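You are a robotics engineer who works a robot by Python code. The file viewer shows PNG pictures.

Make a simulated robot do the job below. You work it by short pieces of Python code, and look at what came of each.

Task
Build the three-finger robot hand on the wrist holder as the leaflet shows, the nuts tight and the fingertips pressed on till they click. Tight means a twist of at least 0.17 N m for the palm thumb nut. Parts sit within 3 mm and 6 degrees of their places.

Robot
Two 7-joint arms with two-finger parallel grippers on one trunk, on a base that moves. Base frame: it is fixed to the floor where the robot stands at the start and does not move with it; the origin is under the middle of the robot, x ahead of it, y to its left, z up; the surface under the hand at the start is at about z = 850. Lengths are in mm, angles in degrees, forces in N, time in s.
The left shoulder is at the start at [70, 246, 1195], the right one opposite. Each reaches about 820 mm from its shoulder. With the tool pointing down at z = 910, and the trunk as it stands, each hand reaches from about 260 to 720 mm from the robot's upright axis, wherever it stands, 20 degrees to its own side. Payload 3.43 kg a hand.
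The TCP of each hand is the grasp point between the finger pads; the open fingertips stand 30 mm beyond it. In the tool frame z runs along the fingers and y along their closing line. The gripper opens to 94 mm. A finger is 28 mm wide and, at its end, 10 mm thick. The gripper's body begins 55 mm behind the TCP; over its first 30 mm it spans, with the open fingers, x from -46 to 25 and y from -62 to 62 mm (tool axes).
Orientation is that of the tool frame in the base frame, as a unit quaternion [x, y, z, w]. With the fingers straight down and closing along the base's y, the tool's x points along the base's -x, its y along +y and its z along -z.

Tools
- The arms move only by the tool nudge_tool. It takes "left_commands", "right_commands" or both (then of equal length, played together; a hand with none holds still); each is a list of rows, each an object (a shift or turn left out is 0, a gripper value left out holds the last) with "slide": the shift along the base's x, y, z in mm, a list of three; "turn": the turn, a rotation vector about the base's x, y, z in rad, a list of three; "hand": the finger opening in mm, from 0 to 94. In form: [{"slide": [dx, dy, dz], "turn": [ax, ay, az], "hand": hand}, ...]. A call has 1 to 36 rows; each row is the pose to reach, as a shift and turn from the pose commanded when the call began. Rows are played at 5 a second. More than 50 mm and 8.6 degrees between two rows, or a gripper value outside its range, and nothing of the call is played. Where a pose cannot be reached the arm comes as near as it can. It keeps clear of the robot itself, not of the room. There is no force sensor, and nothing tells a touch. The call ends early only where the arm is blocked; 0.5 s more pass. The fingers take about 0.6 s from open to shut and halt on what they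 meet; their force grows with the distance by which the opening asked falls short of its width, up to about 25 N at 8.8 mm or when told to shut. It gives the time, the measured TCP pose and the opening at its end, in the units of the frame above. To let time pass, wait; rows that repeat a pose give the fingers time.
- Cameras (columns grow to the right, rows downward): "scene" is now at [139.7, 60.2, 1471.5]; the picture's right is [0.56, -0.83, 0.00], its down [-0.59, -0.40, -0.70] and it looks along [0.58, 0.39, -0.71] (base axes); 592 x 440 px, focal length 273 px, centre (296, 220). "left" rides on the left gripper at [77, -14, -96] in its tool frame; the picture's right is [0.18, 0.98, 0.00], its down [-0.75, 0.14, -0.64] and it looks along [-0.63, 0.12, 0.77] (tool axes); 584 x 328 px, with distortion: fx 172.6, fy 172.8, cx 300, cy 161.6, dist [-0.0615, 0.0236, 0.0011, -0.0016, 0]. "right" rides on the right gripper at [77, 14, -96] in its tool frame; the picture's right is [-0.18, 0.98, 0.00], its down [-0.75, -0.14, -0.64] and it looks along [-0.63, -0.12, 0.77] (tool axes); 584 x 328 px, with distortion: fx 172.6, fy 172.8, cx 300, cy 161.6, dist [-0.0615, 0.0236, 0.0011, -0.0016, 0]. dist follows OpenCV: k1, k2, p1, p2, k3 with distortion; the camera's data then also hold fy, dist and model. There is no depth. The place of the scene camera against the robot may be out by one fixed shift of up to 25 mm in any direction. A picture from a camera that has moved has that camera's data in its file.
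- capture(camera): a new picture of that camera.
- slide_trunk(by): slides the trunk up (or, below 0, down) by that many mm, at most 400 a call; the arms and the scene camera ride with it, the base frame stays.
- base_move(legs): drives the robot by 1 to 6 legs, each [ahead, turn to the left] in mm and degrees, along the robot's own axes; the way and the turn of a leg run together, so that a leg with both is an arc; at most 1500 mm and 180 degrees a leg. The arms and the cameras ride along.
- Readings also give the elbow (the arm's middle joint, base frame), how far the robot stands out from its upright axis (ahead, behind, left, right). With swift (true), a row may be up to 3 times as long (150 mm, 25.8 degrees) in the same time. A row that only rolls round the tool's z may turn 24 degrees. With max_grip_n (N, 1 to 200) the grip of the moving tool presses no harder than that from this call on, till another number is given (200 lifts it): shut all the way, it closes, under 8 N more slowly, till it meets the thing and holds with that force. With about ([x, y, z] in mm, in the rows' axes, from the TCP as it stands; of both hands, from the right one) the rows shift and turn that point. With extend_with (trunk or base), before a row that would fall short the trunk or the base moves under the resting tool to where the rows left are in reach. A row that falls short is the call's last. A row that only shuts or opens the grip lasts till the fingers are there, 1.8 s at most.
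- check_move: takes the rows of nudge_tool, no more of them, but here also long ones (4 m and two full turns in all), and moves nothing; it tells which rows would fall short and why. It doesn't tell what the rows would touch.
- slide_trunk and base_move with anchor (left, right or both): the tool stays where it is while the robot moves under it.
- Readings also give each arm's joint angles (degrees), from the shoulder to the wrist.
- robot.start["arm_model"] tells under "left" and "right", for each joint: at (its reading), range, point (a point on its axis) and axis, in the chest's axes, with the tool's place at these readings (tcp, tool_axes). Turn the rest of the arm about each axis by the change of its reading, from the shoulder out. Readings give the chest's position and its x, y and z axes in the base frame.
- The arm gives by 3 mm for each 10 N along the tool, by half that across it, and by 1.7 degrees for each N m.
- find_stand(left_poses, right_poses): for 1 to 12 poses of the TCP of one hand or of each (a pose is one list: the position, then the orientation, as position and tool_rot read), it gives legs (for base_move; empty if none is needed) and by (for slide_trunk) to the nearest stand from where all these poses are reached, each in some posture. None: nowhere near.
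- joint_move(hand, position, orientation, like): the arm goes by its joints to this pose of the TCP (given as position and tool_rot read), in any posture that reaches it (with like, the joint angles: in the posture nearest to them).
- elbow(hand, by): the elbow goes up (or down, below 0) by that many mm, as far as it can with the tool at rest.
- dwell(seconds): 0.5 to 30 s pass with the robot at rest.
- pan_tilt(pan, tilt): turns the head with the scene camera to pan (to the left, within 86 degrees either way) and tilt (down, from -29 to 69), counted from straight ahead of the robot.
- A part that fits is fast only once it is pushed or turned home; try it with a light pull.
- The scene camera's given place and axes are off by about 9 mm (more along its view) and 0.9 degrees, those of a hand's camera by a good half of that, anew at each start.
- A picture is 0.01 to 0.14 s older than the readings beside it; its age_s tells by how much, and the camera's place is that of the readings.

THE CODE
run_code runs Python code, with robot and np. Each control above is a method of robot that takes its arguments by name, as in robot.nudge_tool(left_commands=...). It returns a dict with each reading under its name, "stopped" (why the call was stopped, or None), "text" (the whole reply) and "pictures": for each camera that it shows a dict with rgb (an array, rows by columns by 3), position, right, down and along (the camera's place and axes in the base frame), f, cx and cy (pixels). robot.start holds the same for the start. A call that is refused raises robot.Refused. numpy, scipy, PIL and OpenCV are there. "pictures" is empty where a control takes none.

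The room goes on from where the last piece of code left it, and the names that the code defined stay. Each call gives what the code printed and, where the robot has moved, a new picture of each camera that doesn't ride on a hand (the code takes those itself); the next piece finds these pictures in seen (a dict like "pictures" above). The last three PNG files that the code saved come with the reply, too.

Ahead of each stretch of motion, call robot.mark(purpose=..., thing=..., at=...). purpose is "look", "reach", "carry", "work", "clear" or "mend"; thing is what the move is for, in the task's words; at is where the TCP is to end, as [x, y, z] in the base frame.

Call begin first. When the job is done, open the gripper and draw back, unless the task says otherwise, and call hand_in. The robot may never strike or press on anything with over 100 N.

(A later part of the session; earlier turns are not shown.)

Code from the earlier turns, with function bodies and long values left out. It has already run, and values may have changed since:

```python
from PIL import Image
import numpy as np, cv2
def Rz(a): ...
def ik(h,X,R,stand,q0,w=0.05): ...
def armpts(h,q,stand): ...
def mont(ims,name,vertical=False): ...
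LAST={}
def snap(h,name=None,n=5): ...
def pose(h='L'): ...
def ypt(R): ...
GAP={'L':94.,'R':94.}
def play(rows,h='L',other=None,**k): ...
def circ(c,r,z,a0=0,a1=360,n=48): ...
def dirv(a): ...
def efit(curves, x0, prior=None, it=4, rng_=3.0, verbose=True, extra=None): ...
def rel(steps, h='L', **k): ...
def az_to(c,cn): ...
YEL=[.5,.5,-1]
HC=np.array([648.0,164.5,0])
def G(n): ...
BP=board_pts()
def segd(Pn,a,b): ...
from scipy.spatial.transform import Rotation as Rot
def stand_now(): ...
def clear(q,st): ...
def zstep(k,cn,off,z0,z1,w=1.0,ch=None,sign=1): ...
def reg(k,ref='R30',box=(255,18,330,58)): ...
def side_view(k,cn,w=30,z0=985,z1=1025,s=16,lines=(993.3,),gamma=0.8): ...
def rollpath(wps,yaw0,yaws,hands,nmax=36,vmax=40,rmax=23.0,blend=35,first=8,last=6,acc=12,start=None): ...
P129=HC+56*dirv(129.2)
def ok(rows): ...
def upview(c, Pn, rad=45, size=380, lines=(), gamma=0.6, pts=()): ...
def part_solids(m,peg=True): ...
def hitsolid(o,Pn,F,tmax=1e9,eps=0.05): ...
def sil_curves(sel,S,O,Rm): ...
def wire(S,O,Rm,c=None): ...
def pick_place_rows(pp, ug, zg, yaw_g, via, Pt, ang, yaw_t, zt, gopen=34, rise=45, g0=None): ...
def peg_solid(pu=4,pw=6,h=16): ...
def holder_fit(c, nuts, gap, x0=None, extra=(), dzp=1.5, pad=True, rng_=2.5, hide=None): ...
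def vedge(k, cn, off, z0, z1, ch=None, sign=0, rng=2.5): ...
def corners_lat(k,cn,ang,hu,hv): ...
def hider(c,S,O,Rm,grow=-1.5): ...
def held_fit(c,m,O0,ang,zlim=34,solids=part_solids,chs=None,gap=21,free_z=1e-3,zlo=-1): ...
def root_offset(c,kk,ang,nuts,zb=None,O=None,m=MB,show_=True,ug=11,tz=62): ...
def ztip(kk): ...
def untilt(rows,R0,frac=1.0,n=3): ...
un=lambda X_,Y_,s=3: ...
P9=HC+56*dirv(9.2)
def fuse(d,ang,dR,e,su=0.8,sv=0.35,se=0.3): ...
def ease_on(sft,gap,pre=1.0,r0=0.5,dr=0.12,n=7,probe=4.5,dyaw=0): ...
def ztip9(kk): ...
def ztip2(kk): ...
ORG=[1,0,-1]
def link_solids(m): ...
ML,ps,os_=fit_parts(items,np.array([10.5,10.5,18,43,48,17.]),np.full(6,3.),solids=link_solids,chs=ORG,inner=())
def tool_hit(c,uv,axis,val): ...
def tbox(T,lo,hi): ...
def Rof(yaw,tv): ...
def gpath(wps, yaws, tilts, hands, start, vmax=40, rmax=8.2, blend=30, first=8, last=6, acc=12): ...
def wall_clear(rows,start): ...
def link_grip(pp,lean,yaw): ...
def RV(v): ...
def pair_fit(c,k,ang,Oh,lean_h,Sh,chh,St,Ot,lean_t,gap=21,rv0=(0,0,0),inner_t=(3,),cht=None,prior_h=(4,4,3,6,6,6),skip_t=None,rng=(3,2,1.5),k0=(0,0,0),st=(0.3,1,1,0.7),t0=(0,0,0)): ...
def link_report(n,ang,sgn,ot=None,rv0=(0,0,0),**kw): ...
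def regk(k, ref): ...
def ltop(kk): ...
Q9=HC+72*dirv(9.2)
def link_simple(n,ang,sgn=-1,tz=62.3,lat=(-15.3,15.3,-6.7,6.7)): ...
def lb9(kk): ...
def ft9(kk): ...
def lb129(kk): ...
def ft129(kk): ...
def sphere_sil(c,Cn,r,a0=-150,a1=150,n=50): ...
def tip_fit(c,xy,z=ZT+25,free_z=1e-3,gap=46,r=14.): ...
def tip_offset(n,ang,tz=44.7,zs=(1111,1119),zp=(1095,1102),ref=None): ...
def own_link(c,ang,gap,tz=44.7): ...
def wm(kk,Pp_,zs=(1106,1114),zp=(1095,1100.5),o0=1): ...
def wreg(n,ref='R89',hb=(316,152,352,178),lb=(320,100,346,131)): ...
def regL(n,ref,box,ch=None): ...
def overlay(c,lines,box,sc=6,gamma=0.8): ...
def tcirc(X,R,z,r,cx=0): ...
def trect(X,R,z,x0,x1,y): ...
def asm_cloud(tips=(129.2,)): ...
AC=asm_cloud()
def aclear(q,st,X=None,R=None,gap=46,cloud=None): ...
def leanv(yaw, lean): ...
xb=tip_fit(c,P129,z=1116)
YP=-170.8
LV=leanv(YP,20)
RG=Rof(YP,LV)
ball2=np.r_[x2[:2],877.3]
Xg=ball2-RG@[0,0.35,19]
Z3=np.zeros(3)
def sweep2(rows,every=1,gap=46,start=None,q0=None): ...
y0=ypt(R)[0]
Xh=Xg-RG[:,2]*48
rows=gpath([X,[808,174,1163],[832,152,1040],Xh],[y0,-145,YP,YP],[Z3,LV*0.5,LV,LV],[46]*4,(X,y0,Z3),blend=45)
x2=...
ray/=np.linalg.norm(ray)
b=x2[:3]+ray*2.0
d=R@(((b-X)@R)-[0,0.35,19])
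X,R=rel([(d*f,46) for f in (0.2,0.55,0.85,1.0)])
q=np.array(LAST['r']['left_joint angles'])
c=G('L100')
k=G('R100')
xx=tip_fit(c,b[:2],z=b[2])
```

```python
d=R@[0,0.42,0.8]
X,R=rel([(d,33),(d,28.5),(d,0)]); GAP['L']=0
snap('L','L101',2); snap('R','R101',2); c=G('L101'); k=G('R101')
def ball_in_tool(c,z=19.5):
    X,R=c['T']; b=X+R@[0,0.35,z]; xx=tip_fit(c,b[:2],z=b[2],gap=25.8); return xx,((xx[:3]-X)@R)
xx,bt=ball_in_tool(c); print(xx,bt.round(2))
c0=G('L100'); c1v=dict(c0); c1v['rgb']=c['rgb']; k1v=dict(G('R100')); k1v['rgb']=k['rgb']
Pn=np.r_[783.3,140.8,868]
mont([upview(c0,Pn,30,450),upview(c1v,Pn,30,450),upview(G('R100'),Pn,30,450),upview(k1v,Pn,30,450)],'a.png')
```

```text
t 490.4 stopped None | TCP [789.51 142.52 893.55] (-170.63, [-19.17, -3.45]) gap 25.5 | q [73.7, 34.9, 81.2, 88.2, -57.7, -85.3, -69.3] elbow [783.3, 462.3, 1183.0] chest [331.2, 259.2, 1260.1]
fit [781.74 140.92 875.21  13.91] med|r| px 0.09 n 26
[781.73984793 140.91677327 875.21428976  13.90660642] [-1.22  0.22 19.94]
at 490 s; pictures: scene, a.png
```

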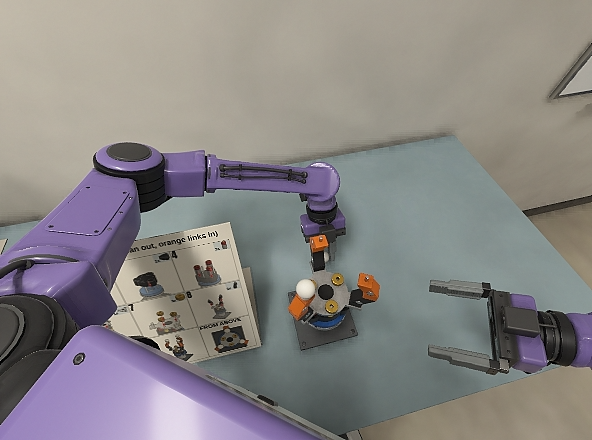

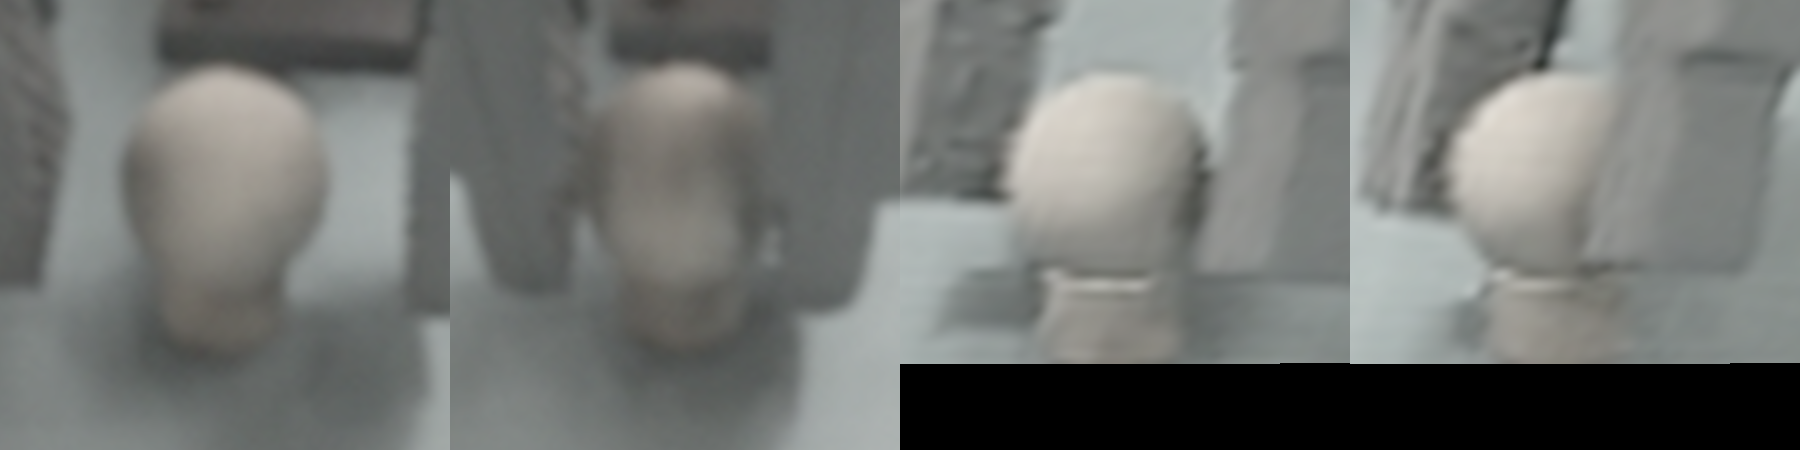

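```python
X,R=pose('L'); y0=ypt(R)[0]; BT=np.array([-0.3,0.35,19.3])
Xp=np.r_[P9[:2],1134]-R@BT; print(Xp)
wps=[X,X+[3,0.5,18],X+[20,4,70],[806,156,1090],[775,165,1168],[728,172,1170],Xp]
rows=rollpath(wps,y0,[y0]*len(wps),[0]*len(wps),blend=30,first=6,last=4)
sweep2(rows,2,gap=26)
print([round(segd(AC,X+np.array(w['slide'])+R@BT,X+np.array(w['slide'])+R@BT-[0,0,18]))-12 for w in rows])
robot.mark(purpose='carry',thing='white fingertip',at=(Xp-[0,0,17]).round(1).tolist())
if ok(rows):
    X,R=play(rows)
    snap('L','L102',3); snap('R','R102',3); c=G('L102'); k=G('R102')
    mont([upview(c,np.r_[P9[:2],1103],40,800,gamma=0.8),side_view(k,P9,w=35,z0=1075,z1=1150,s=11,lines=())],'a.png')
```

```text
[ 709.95671884  175.00639405 1152.04735546]
0 [791. 143. 905.] [ 75.  35.  82.  88. -56. -87. -69.] 0.0 asm [65, 58, 47, 49, 148] leaf [54, 163, 142, 228, 1189] upper 87
2 [807. 146. 957.] [ 80.  38.  83.  90. -50. -93. -67.] 0.0 asm [97, 65, 48, 65, 150] leaf [77, 162, 136, 219, 1215] upper 108
4 [ 808.  152. 1032.] [  88.   41.   84.   95.  -41. -100.  -61.] 0.0 asm [138, 82, 59, 56, 153] leaf [113, 159, 122, 197, 1251] upper 136
6 [ 800.  158. 1106.] [  97.   42.   85.   98.  -31. -107.  -55.] 0.0 asm [181, 117, 96, 46, 174] leaf [155, 177, 126, 193, 1287] upper 162
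8 [ 764.  167. 1168.] [ 105.   44.   86.  105.  -22. -111.  -47.] 0.0 asm [214, 141, 135, 53, 179] leaf [189, 197, 143, 187, 1318] upper 182
10 [ 717.  174. 1159.] [ 105.   47.   86.  115.  -25. -106.  -43.] 0.0 asm [188, 113, 111, 26, 140] leaf [177, 176, 119, 152, 1316] upper 181
11 [ 710.  175. 1152.] [ 105.   47.   86.  116.  -26. -105.  -42.] 0.0 asm [180, 105, 102, 17, 131] leaf [171, 169, 113, 145, 1314] upper 179
[61, 66, 76, 77, 62, 55, 49, 49, 47, 24, 8, 1]
t 493.3 stopped None | TCP [ 709.29  173.39 1151.89] (-170.62, [-19.17, -3.34]) gap 25.5 | q [105.5, 46.7, 85.6, 116.6, -25.8, -103.7, -42.2] elbow [779.8, 521.8, 1313.9] chest [331.3, 259.0, 1260.3]
at 493 s; pictures: scene, a.png
```

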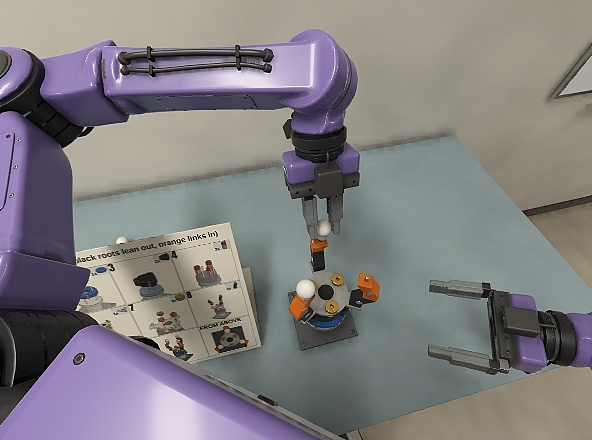

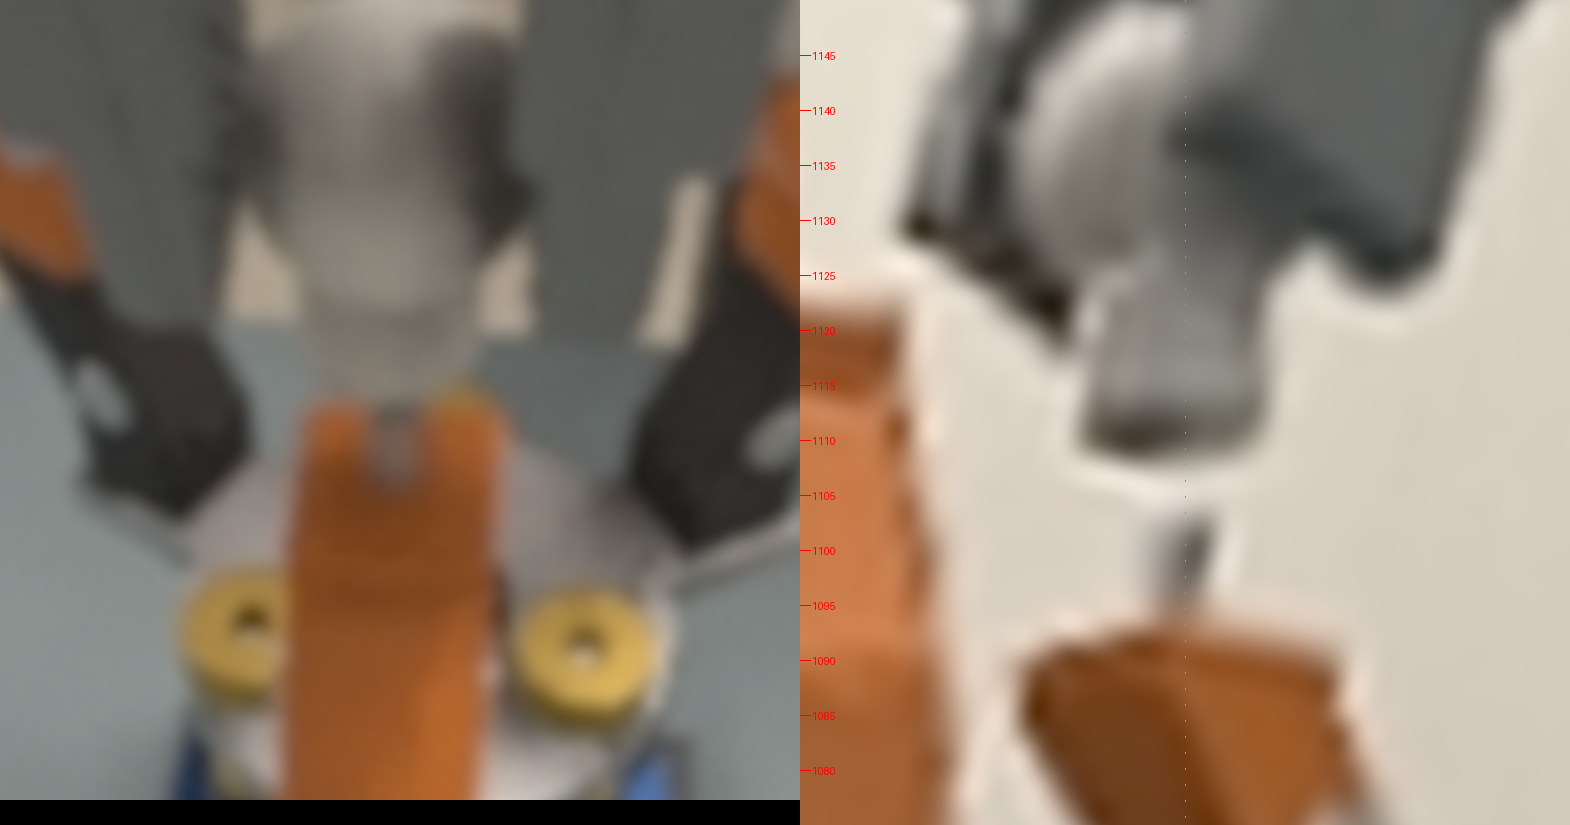

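```python
def lat(kk,Pp_,zs,zp,o0=0,chs=None,chp=None,ss=-1,sp=-1,p0=0,rs=8.7):
    sl,sr=vedge(kk,Pp_,o0-rs,*zs,ch=chs,rng=3,sign=ss),vedge(kk,Pp_,o0+rs,*zs,ch=chs,rng=3,sign=-ss); pl,pr_=vedge(kk,Pp_,p0-3,*zp,ch=chp,rng=2.5,sign=sp),vedge(kk,Pp_,p0+3,*zp,ch=chp,rng=2.5,sign=-sp)
    print('stem %.2f %.2f c %.2f | pin %.2f %.2f c %.2f | shift %.2f'%(sl,sr,(sl+sr)/2,pl,pr_,(pl+pr_)/2,(pl+pr_-sl-sr)/2))
    return (sl+sr)/2,(pl+pr_)/2
c=G('L102'); k=G('R102')
for zs,zp in (((1110,1121),(1095,1102)),((1110,1116),(1094,1100)),((1115,1122),(1097,1103))): lat(k,P9,zs,zp,o0=-0.7)
print('own')
for zs,zp in (((1118,1123),(1093,1098)),((1110,1116),(1092,1096)),((1106,1112),(1095,1100))): lat(c,P9,zs,zp,o0=-0.8,chs=[1,0,-1],chp=ORG,ss=(-1 if zs[0]>1117 else 1))
print('link sides',[(round(vedge(c,P9,-10,z,z+5,ch=ORG,sign=1,rng=3),2),round(vedge(c,P9,10,z,z+5,ch=ORG,sign=-1,rng=3),2)) for z in (1078,1084,1090)])
f_=dirv(az_to(k,P9)); print('zb',zstep(k,P9-8.3*f_,-0.7,1104,1114,2.5,None,-1),'zt',zstep(k,P9+2*f_,0,1099,1106,2.0,None,1))
mont([side_view(c,P9,w=25,z0=1075,z1=1145,s=13,lines=()),Image.fromarray(k['rgb'][118:160,262:300]).resize((760,840),Image.NEAREST)],'a.png')
print(az_to(c,P9),az_to(k,P9),c['position'])
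```

```text
stem -8.63 7.52 c -0.56 | pin -2.68 2.35 c -0.17 | shift 0.39
stem -9.38 7.55 c -0.92 | pin -2.84 2.17 c -0.33 | shift 0.58
stem -7.79 7.59 c -0.10 | pin -1.47 2.46 c 0.49 | shift 0.59
own
stem -10.26 8.17 c -1.04 | pin -3.61 2.87 c -0.37 | shift 0.67
stem -9.71 10.68 c 0.48 | pin -3.57 2.90 c -0.34 | shift -0.82
stem -9.59 7.81 c -0.89 | pin -3.59 2.77 c -0.41 | shift 0.48
link sides [(np.float64(-11.92), np.float64(10.51)), (np.float64(-11.41), np.float64(10.79)), (np.float64(-10.37), np.float64(10.66))]
zb 1110.2236471834535 zt 1102.4478413863912
13.704016169719766 -123.24614716824271 [ 815.76840459  200.88350734 1223.97432054]
at 493 s; pictures: a.png
```

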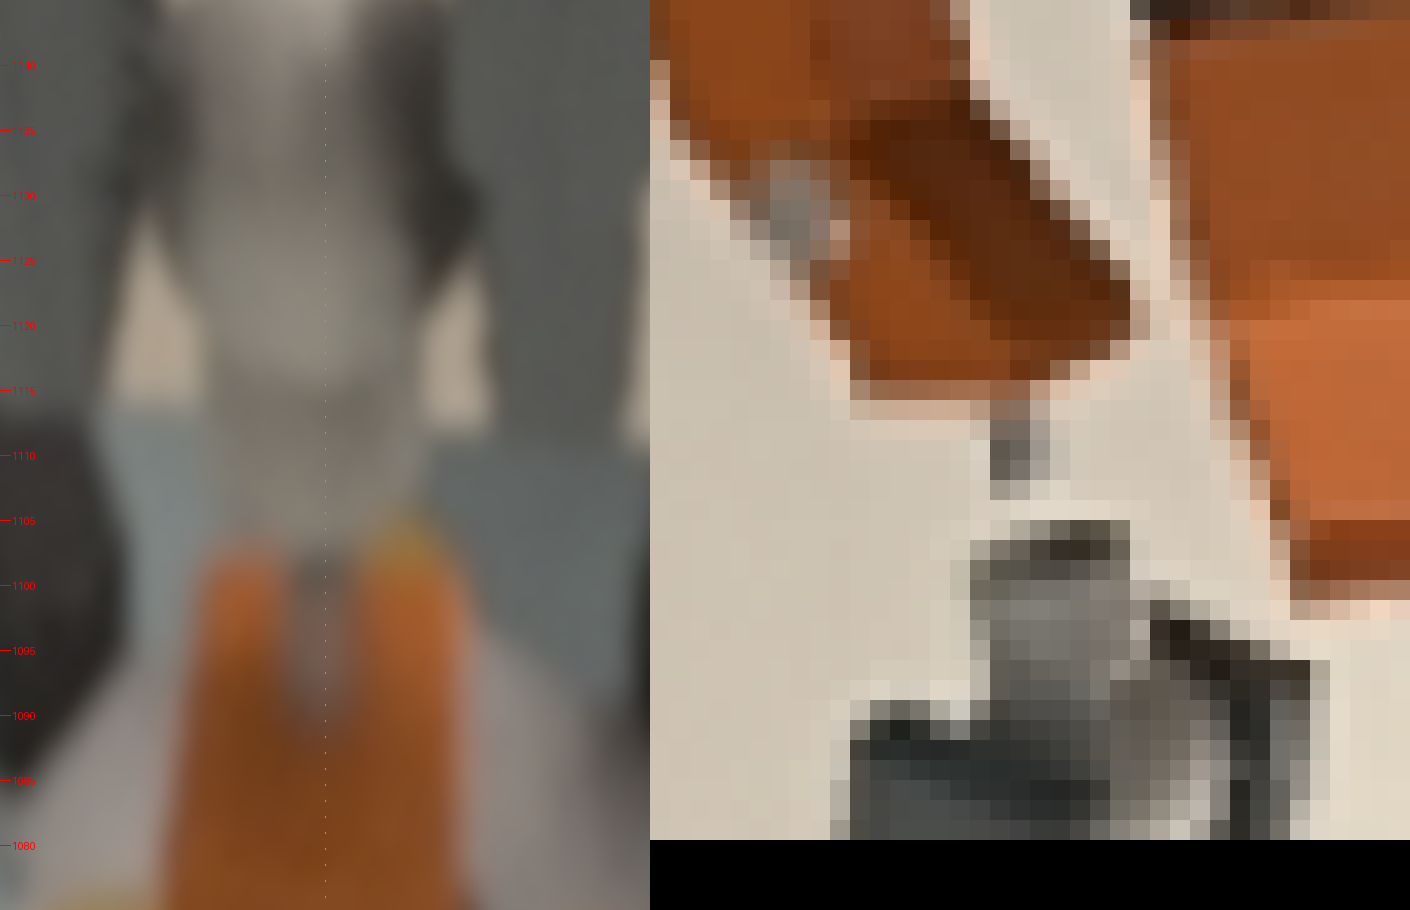

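```python
d=np.array([0.97,0.85,0])
X,R=rel([(d*0.7+[0,0,-2.4],0),(d+[0,0,-4.6],0)])
snap('L','L103',3); snap('R','R103',3); c=G('L103'); k=G('R103')
for zs,zp in (((1106,1117),(1094.5,1100.5)),((1106,1112),(1094,1099)),((1111,1118),(1096,1101))): lat(k,P9,zs,zp,o0=0)
print('own')
for zs,zp in (((1114,1119),(1091,1095)),((1103,1108),(1090,1094))): lat(c,P9,zs,zp,o0=-0.3,chs=[1,0,-1],chp=ORG,ss=(-1 if zs[0]>1112 else 1))
print('link sides',[(round(vedge(c,P9,-11,z,z+5,ch=ORG,sign=1,rng=3),2),round(vedge(c,P9,10,z,z+5,ch=ORG,sign=-1,rng=3),2)) for z in (1078,1084,1090)])
print('zb',zstep(k,P9-8.3*f_,0,1101,1110,2.5,None,-1))
for n in ('102','103'):
    cc=G('L'+n); print(n,'pin base',round(zstep(cc,P9,-0.3,1084,1093,1.2,ORG,-1),2),'stem edge',[round(zstep(cc,P9,o,1094,1108,0.8,ORG,-1),2) for o in (-6.5,5.5)])
mont([side_view(c,P9,w=25,z0=1075,z1=1145,s=12,lines=()),side_view(k,P9,w=25,z0=1075,z1=1145,s=12,lines=())],'a.png')
```

```text
t 494.0 stopped None | TCP [ 711.75  174.2  1148.15] (-170.65, [-19.12, -3.42]) gap 25.5 | q [103.6, 47.0, 86.9, 116.6, -26.8, -104.5, -41.8] elbow [781.8, 522.8, 1309.1] chest [331.5, 259.1, 1260.2]
stem -6.76 8.19 c 0.72 | pin -2.32 2.30 c -0.01 | shift -0.73
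stem -7.97 8.08 c 0.05 | pin -2.62 2.10 c -0.26 | shift -0.32
stem -11.51 8.24 c -1.63 | pin -2.06 2.40 c 0.17 | shift 1.80
own
stem -10.82 8.91 c -0.95 | pin -4.75 2.50 c -1.13 | shift -0.17
stem -9.46 8.73 c -0.36 | pin -4.10 2.39 c -0.86 | shift -0.50
link sides [(np.float64(-12.68), np.float64(9.59)), (np.float64(-12.06), np.float64(10.41)), (np.float64(-10.93), np.float64(10.28))]
zb 1106.1664483212908
102 pin base 1088.52 stem edge [np.float64(1102.26), np.float64(1104.0)]
103 pin base 1089.71 stem edge [np.float64(1097.7), np.float64(1098.61)]
at 494 s; pictures: scene, a.png
```

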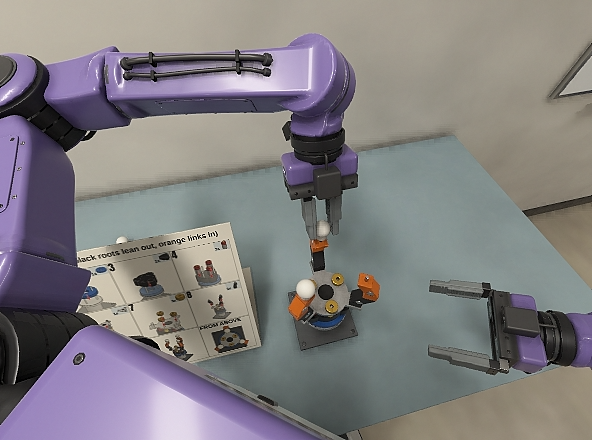

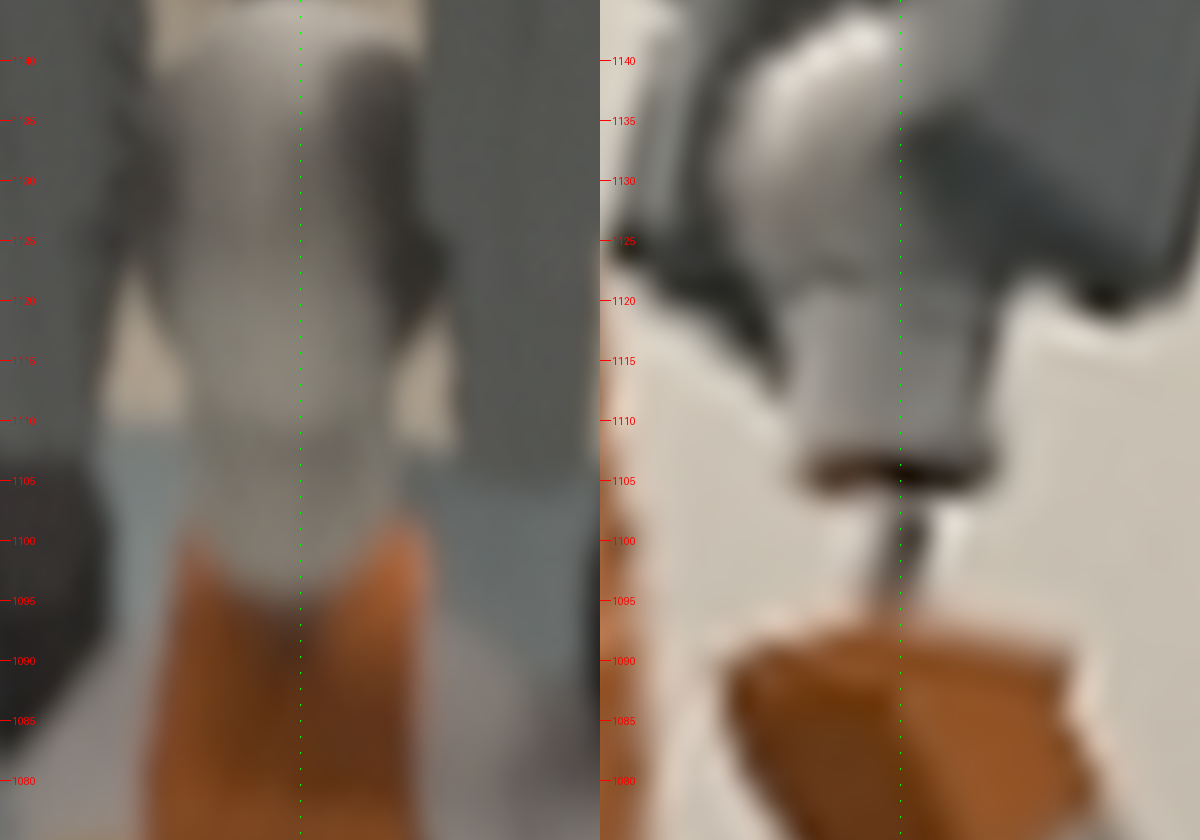

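```python
cen=np.array([-0.25,0.0,0]); gp=2.2; z=-(gp+0.7)
steps=[(cen+[0,0,-gp+0.2],0),(cen+[0,0,z],0)]+[(cen+(0.4+0.09*i)*dirv(20+72*i)+[0,0,z],0) for i in range(7)]+[(cen+[0,0,z-0.3],0),(cen+[0,0,-gp-3.2],0)]
X,R=rel(steps)
snap('L','L104',2); snap('R','R104',2); c=G('L104'); k=G('R104')
kk=regk(k,'R103'); k3=G('R103')
print('ball/finger z',[round(zstep(q_,P9,o,1108,1128,2,None,-1),2) for q_ in (k3,kk) for o in (17,-15)],'zb',zstep(kk,P9-8.3*f_,-5,1095,1108,1.5,None,-1))
print('stem edge',[round(zstep(c,P9,o,1088,1102,0.8,ORG,-1),2) for o in (-6.5,5.5)])
mont([side_view(c,P9,w=25,z0=1075,z1=1145,s=12,lines=()),side_view(k3,P9,w=25,z0=1075,z1=1145,s=12,lines=()),side_view(kk,P9,w=25,z0=1075,z1=1145,s=12,lines=())],'a.png')
```

```text
t 496.6 stopped None | TCP [ 708.74  174.8  1142.61] (-170.58, [-19.15, -3.42]) gap 25.5 | q [103.2, 47.1, 86.6, 117.2, -27.7, -103.6, -41.9] elbow [782.0, 523.1, 1308.3] chest [331.3, 259.1, 1260.2]
ball/finger z [np.float64(1118.35), np.float64(1115.31), np.float64(1113.94), np.float64(1110.32)] zb 1100.2051221564254
stem edge [np.float64(1095.81), np.float64(1094.0)]
at 497 s; pictures: scene, a.png
```

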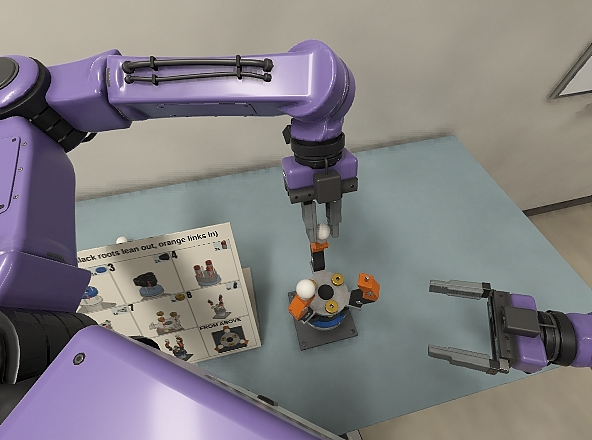

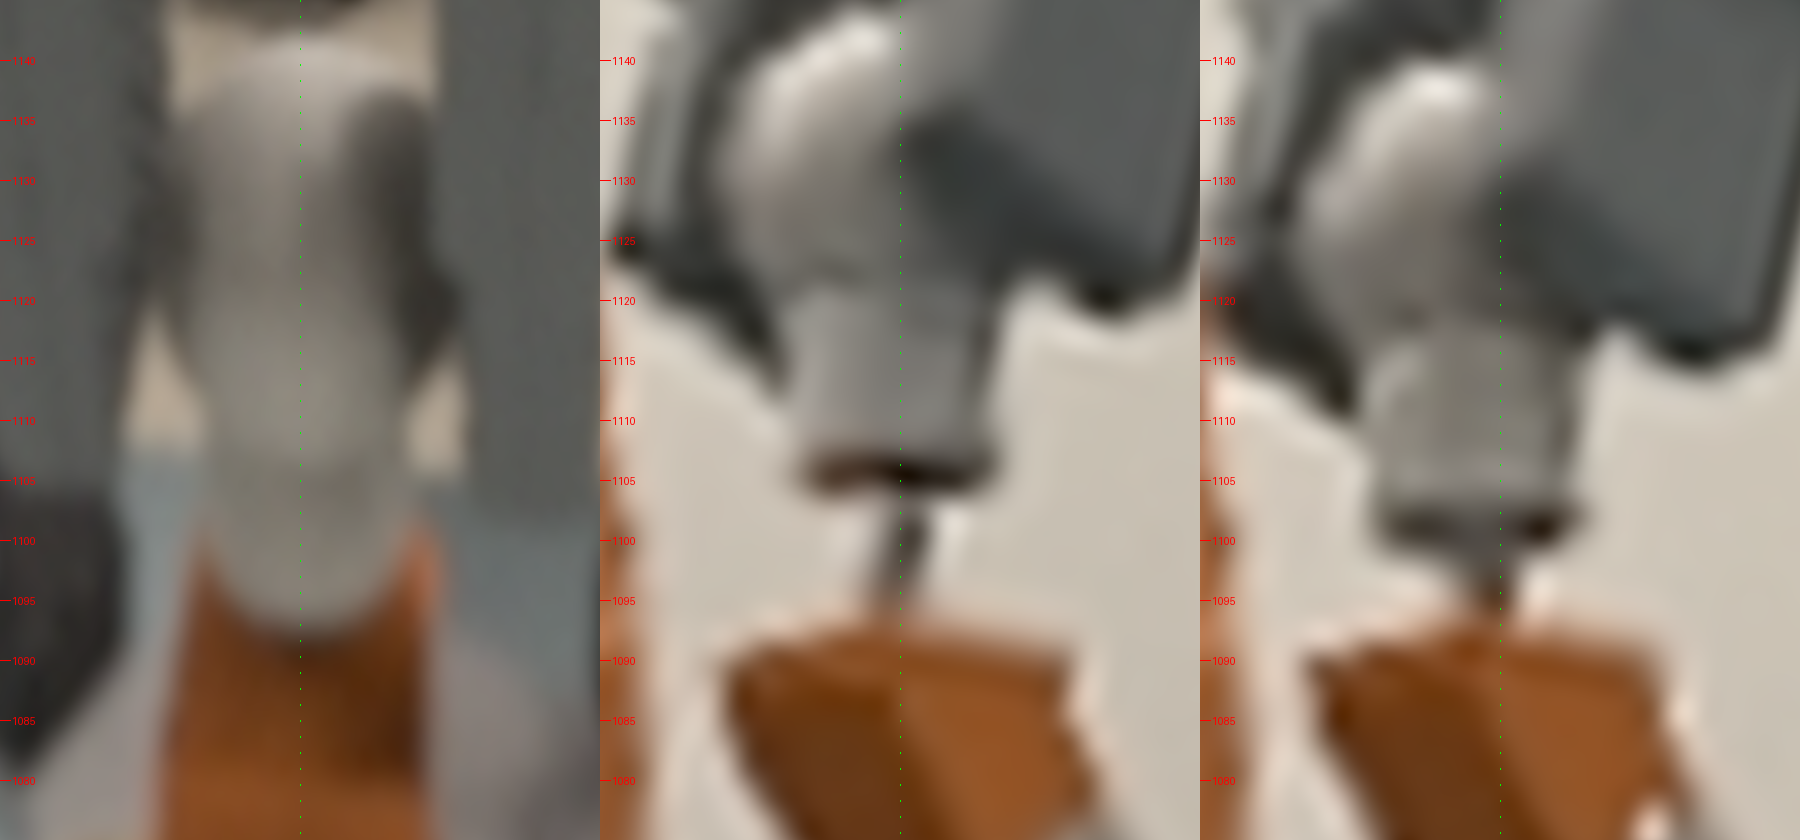

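```python
for n in ('102','103','104'):
    cc=G('L'+n); out=[]
    for a in (-50.8,69.2):
        N=HC+38*dirv(a)
        xn=efit(lambda y:[(cc,circ(y,13,1006,0,360,30),{'ch':YEL})],N[:2],prior=[5,5],rng_=4,verbose=False); out.append(xn)
    ls=np.mean([(vedge(cc,P9,-11,z,z+5,ch=ORG,sign=1,rng=3.5)+vedge(cc,P9,10.5,z,z+5,ch=ORG,sign=-1,rng=3.5))/2 for z in (1076,1082,1088)])
    m=np.mean(out,0); print(n,np.round(out,2).tolist(),'mid',m.round(2),'lateral of nuts %.2f link %.2f'%((m-HC[:2])@dirv(103.7)[:2],ls))
for n in ('103','104'):
    b=reg(G('R'+n),'R102',(255,18,330,58))['sh']; b2=reg(G('R'+n),'R102',(288,100,312,148))['sh']; l=reg(G('R'+n),'R102',(260,112,286,136))['sh']; ro=reg(G('R'+n),'R102',(258,84,280,112))['sh']
    print(n,'base',b.round(2),'249 link',b2.round(2),'9 link',l.round(2),'9 root',ro.round(2))
mont([upview(G('L'+n),np.r_[HC[:2],1030],70,600) for n in ('102','103','104')],'a.png')
```

```text
102 [[673.88, 132.38], [659.37, 195.66]] mid [666.63 164.02] lateral of nuts -4.88 link -0.46
103 [[673.03, 131.28], [659.32, 195.16]] mid [666.18 163.22] lateral of nuts -5.55 link -1.07
104 [[671.14, 132.57], [658.94, 196.04]] mid [665.04 164.31] lateral of nuts -4.22 link -0.16
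103 base [0. 0.] 249 link [-0.03  0.04] 9 link [ 0. -0.] 9 root [-0.02  0.03]
104 base [-0.01 -0.01] 249 link [-0.01 -0.04] 9 link [ 0.02 -0.24] 9 root [ 0. -0.]
at 497 s; pictures: a.png
```

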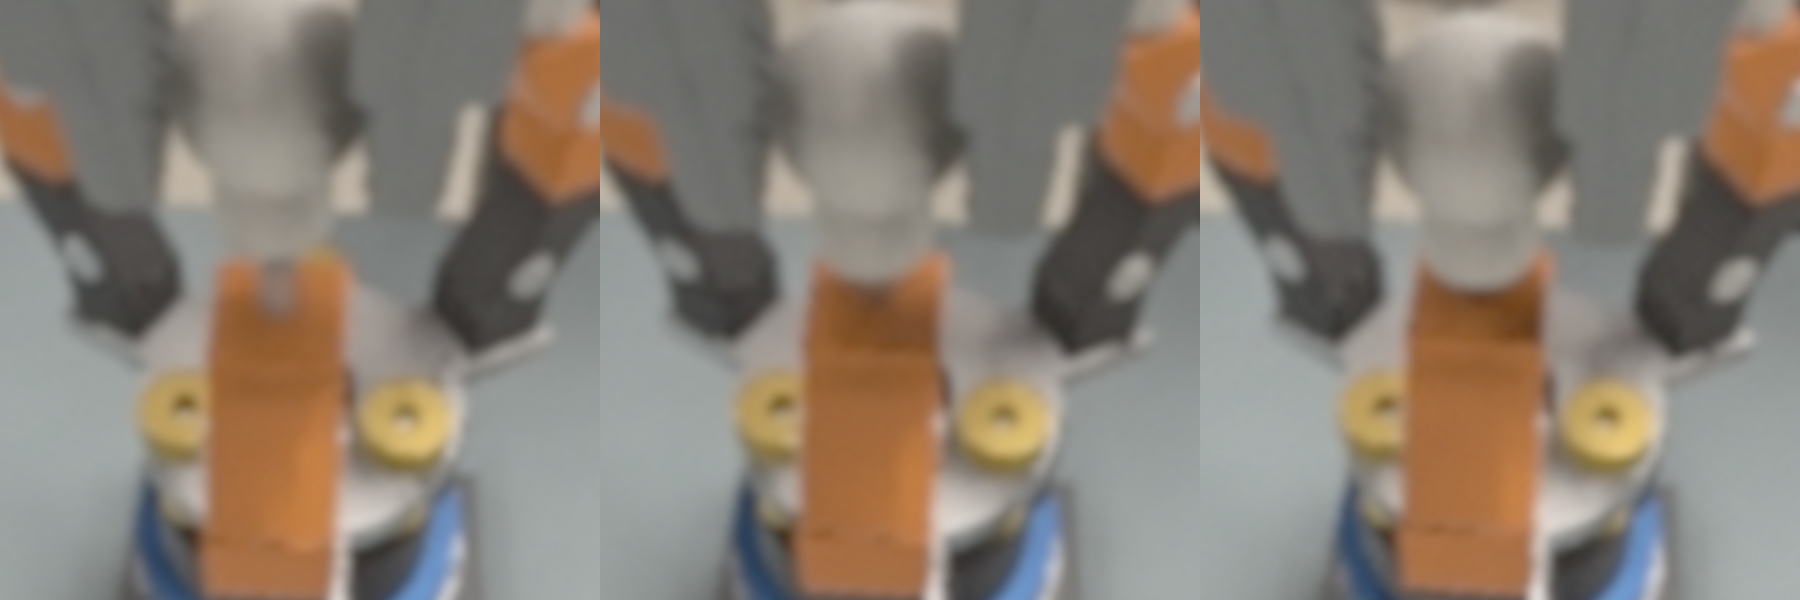

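```python
robot.mark(purpose='work',thing='white fingertip',at=[710.5,174.5,1133.0])
o=0.6*dirv(9.2)
X,R=rel([(o*0.7+[0,0,-2.5],0),(o+[0,0,-6],0),(o+[0,0,-9.5],0),(o+[0,0,-12],0),(o+[0,0,-13.3],0)])
snap('L','L105',2); snap('R','R105',2); c=G('L105'); kk=regk(G('R105'),'R103')
print('finger z',[round(zstep(kk,P9,17,1098,1118,2,None,-1),2)])
mont([side_view(c,P9,w=25,z0=1065,z1=1135,s=12,lines=()),side_view(k3,P9,w=25,z0=1065,z1=1135,s=12,lines=()),side_view(kk,P9,w=25,z0=1065,z1=1135,s=12,lines=())],'a.png')
```

```text
t 497.8 stopped None | TCP [ 710.49  174.85 1133.75] (-170.45, [-19.08, -3.42]) gap 25.5 | q [102.2, 47.3, 86.0, 117.2, -29.3, -102.6, -42.9] elbow [782.9, 524.0, 1301.7] chest [332.4, 259.4, 1259.1]
finger z [np.float64(1103.23)]
at 498 s; pictures: scene, a.png
```

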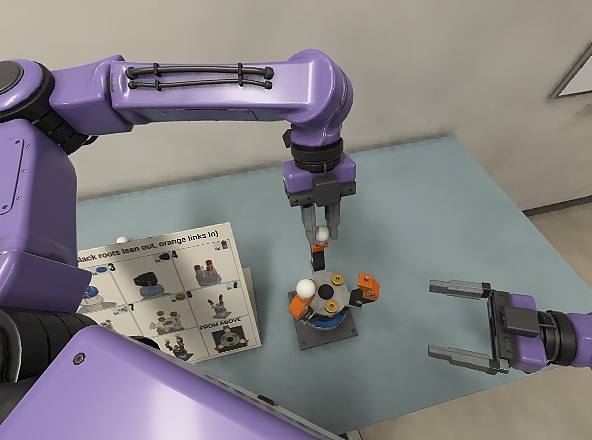

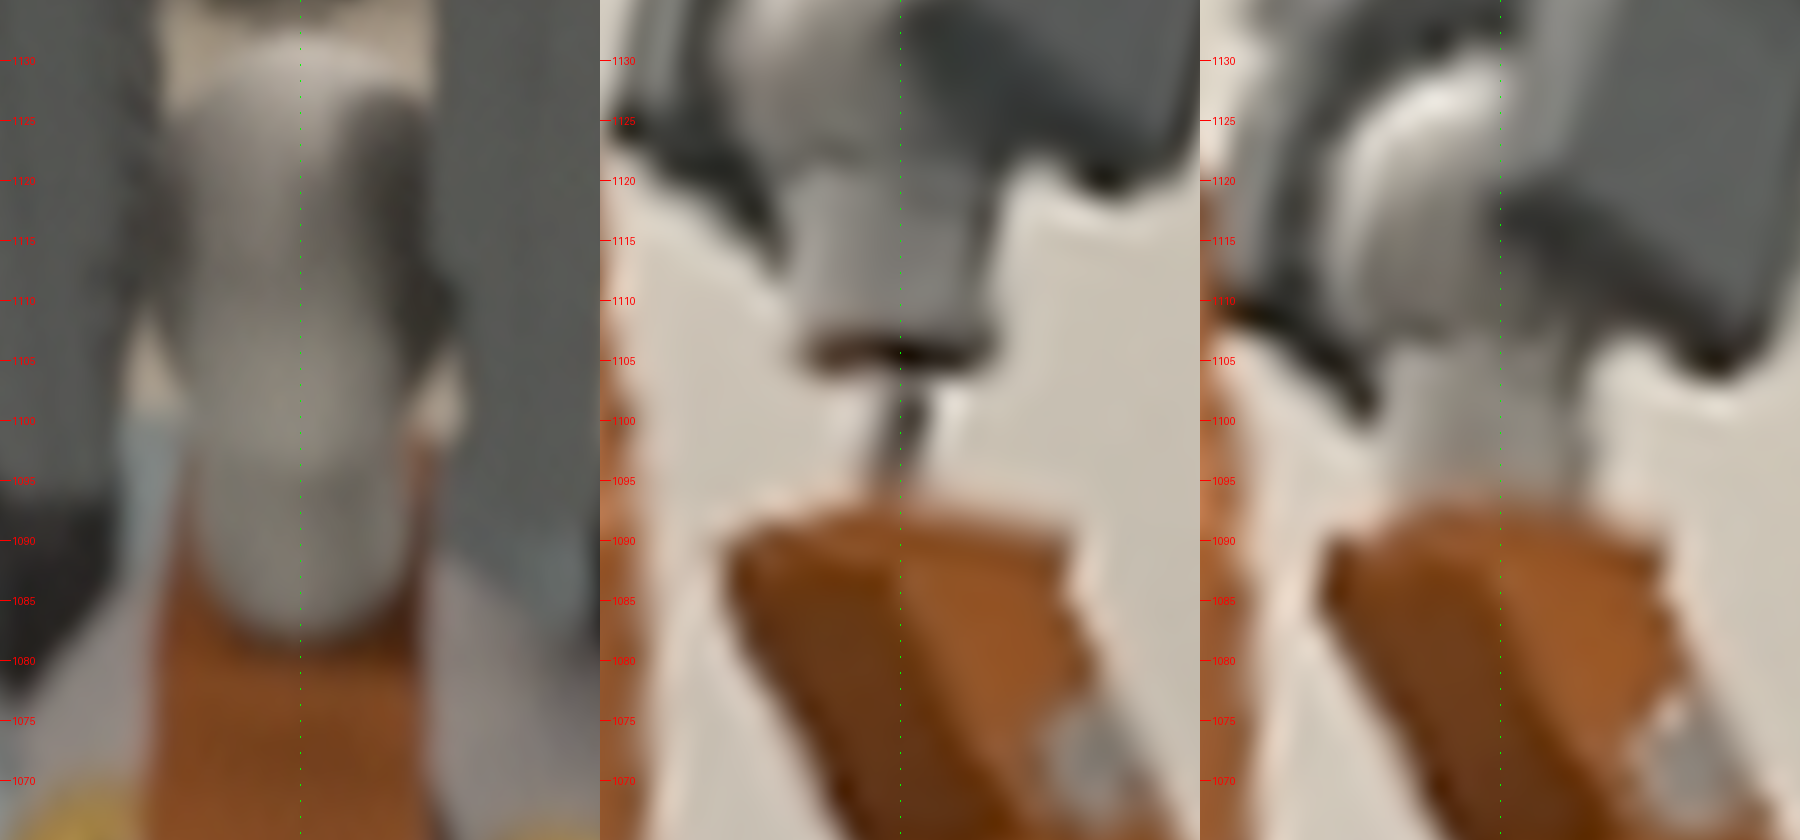

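```python
X,R=rel([([0,0,-2.5],0),([0,0,-5.5],0)])
snap('L','L106',2); snap('R','R106',2)
X,R=rel([([0,0,4],0),([0,0,8.5],0),([0,0,12.5],0)])
snap('L','L107',2); snap('R','R107',2)
ks=[regk(G('R'+n),'R103') for n in ('105','106','107')]
for q_ in ks: print('finger z %.2f'%zstep(q_,P9,17,1098,1118,2,None,-1),'link top',[round(zstep(q_,P9,o,1085,1098,1.5,ORG,-1),2) for o in (-11,0,11)],'link foot',[round(zstep(q_,P9,o,1038,1054,2.5,ORG,1),2) for o in (6,18)])
c0=G('L105'); vs=[]
for n in ('106','107'):
    v=dict(c0); v['rgb']=G('L'+n)['rgb']; vs.append(side_view(v,P9,w=22,z0=1010,z1=1135,s=8,lines=()))
mont(vs+[side_view(q_,P9+8*dirv(-33),w=26,z0=1010,z1=1135,s=8,lines=()) for q_ in ks[1:]],'a.png')
```

```text
t 498.5 stopped None | TCP [ 709.2   173.78 1132.54] (-170.65, [-19.29, -3.74]) gap 25.5 | q [102.0, 47.3, 85.9, 117.1, -29.5, -102.2, -43.3] elbow [781.3, 521.6, 1304.4] chest [330.5, 258.2, 1258.9]
t 499.6 stopped None | TCP [ 709.79  174.94 1136.12] (-170.48, [-19.24, -3.52]) gap 25.5 | q [102.9, 47.3, 85.8, 117.3, -28.7, -102.6, -42.9] elbow [784.3, 523.8, 1308.4] chest [332.7, 258.5, 1259.3]
finger z 1103.23 link top [np.float64(1091.43), np.float64(1093.03), np.float64(1091.0)] link foot [np.float64(1044.9), np.float64(1044.62)]
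finger z 1103.08 link top [np.float64(1091.29), np.float64(1092.51), np.float64(1090.14)] link foot [np.float64(1044.12), np.float64(1044.12)]
finger z 1105.85 link top [np.float64(1094.23), np.float64(1095.34), np.float64(1092.51)] link foot [np.float64(1046.94), np.float64(1047.27)]
at 500 s; pictures: scene, a.png
```

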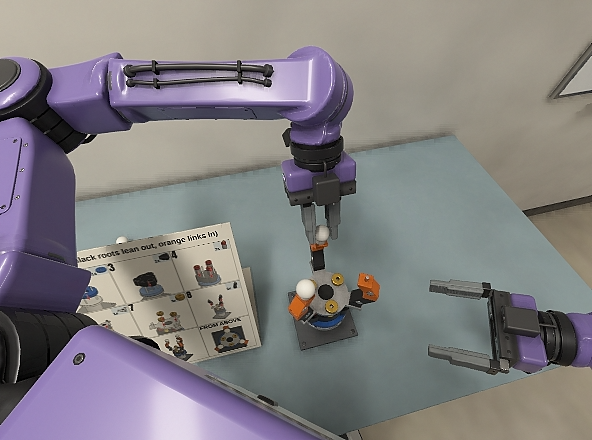

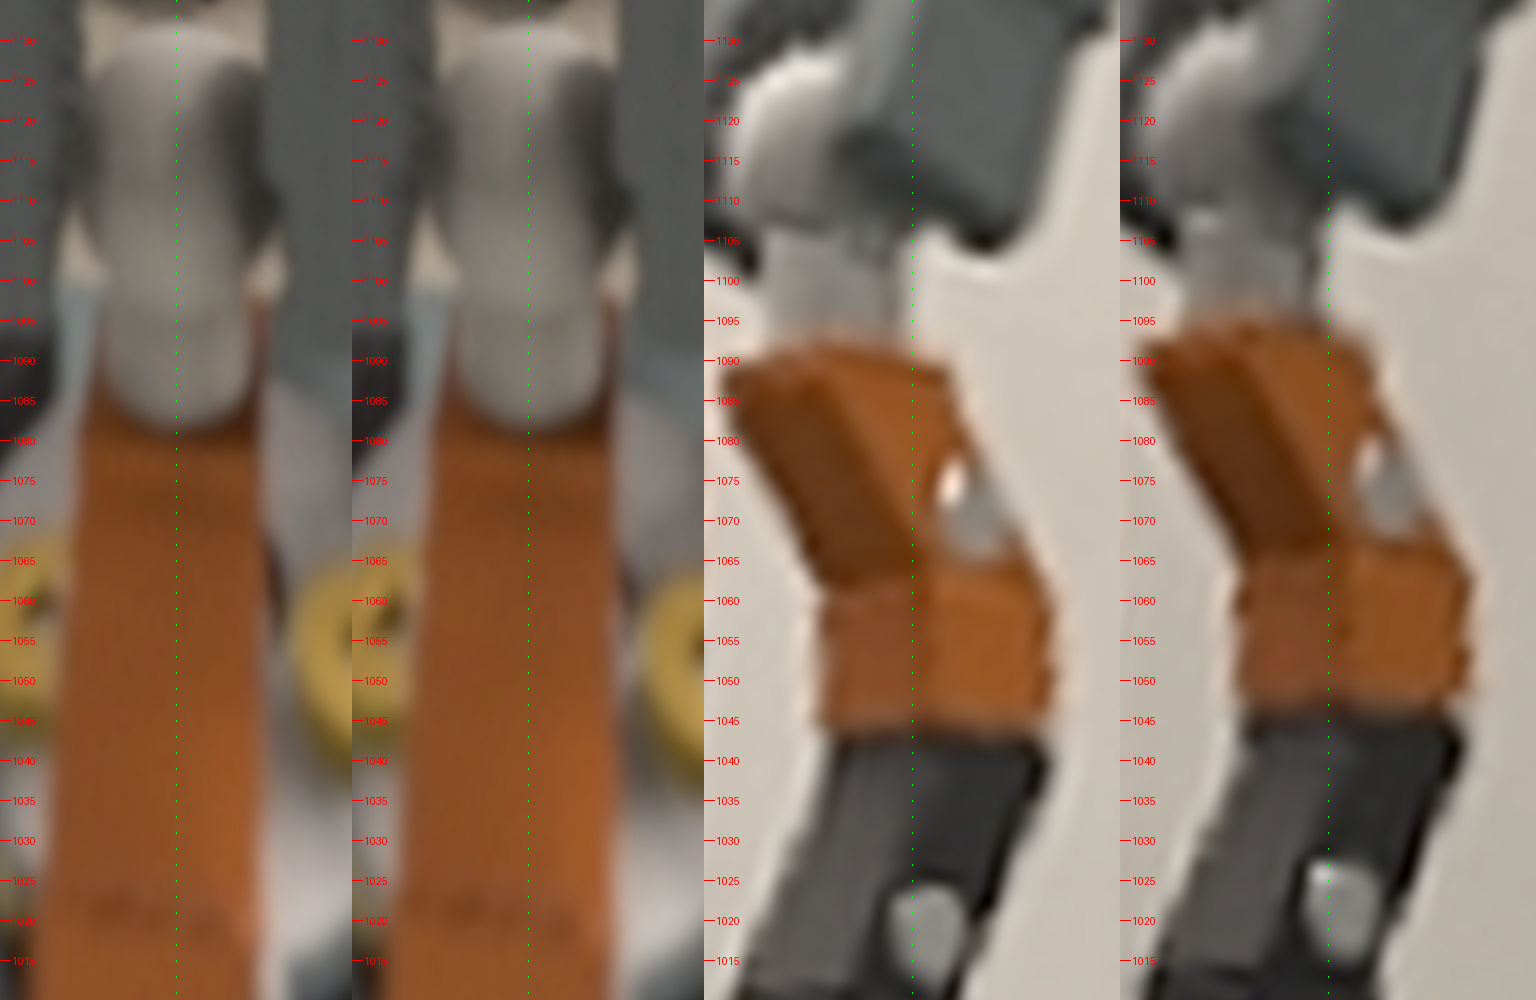

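```python
robot.mark(purpose='work',thing='white fingertip',at=[710,174.5,1133.3])
X,R=rel([([0,0,-3.2],0),([0,0,-6.0],0),([0,0,-4.2],0)])
robot.mark(purpose='clear',thing='white fingertip',at=[725,177,1173])
u=-R[:,2]
X,R=rel([([0,0,0],46),(u*5,46),(u*20,46),(u*35,46),(u*42,46)]); GAP['L']=46
snap('L','L108',2); snap('R','R108',2)
kk=regk(G('R108'),'R103')
for q_ in (k3,kk): print('link top',[round(zstep(q_,P9,o,1085,1098,1.5,ORG,-1),2) for o in (-11,11)],'link foot',[round(zstep(q_,P9,o,1038,1054,2.5,ORG,1),2) for o in (6,18)])
mont([upview(G('L108'),np.r_[P9[:2],1090],60,700,gamma=0.8),side_view(k3,P9,w=35,z0=985,z1=1140,s=6,lines=()),side_view(kk,P9,w=35,z0=985,z1=1140,s=6,lines=())],'a.png')
AC=asm_cloud((129.2,9.2))
```

```text
t 500.6 stopped None | TCP [ 711.1   175.16 1135.57] (-170.59, [-19.36, -3.53]) gap 25.5 | q [102.6, 47.3, 85.5, 117.1, -29.0, -102.2, -43.5] elbow [784.0, 521.8, 1302.4] chest [332.6, 258.3, 1259.5]
t 502.4 stopped None | TCP [ 725.73  177.14 1171.43] (-170.66, [-19.3, -3.47]) gap 45.6 | q [106.4, 47.2, 87.1, 113.5, -21.9, -108.2, -42.2] elbow [779.9, 525.4, 1317.5] chest [332.9, 258.3, 1259.8]
link top [np.float64(1091.91), np.float64(1091.39)] link foot [np.float64(1045.11), np.float64(1044.71)]
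link top [np.float64(1092.02), np.float64(1091.5)] link foot [np.float64(1045.2), np.float64(1044.9)]
at 502 s; pictures: scene, a.png
```

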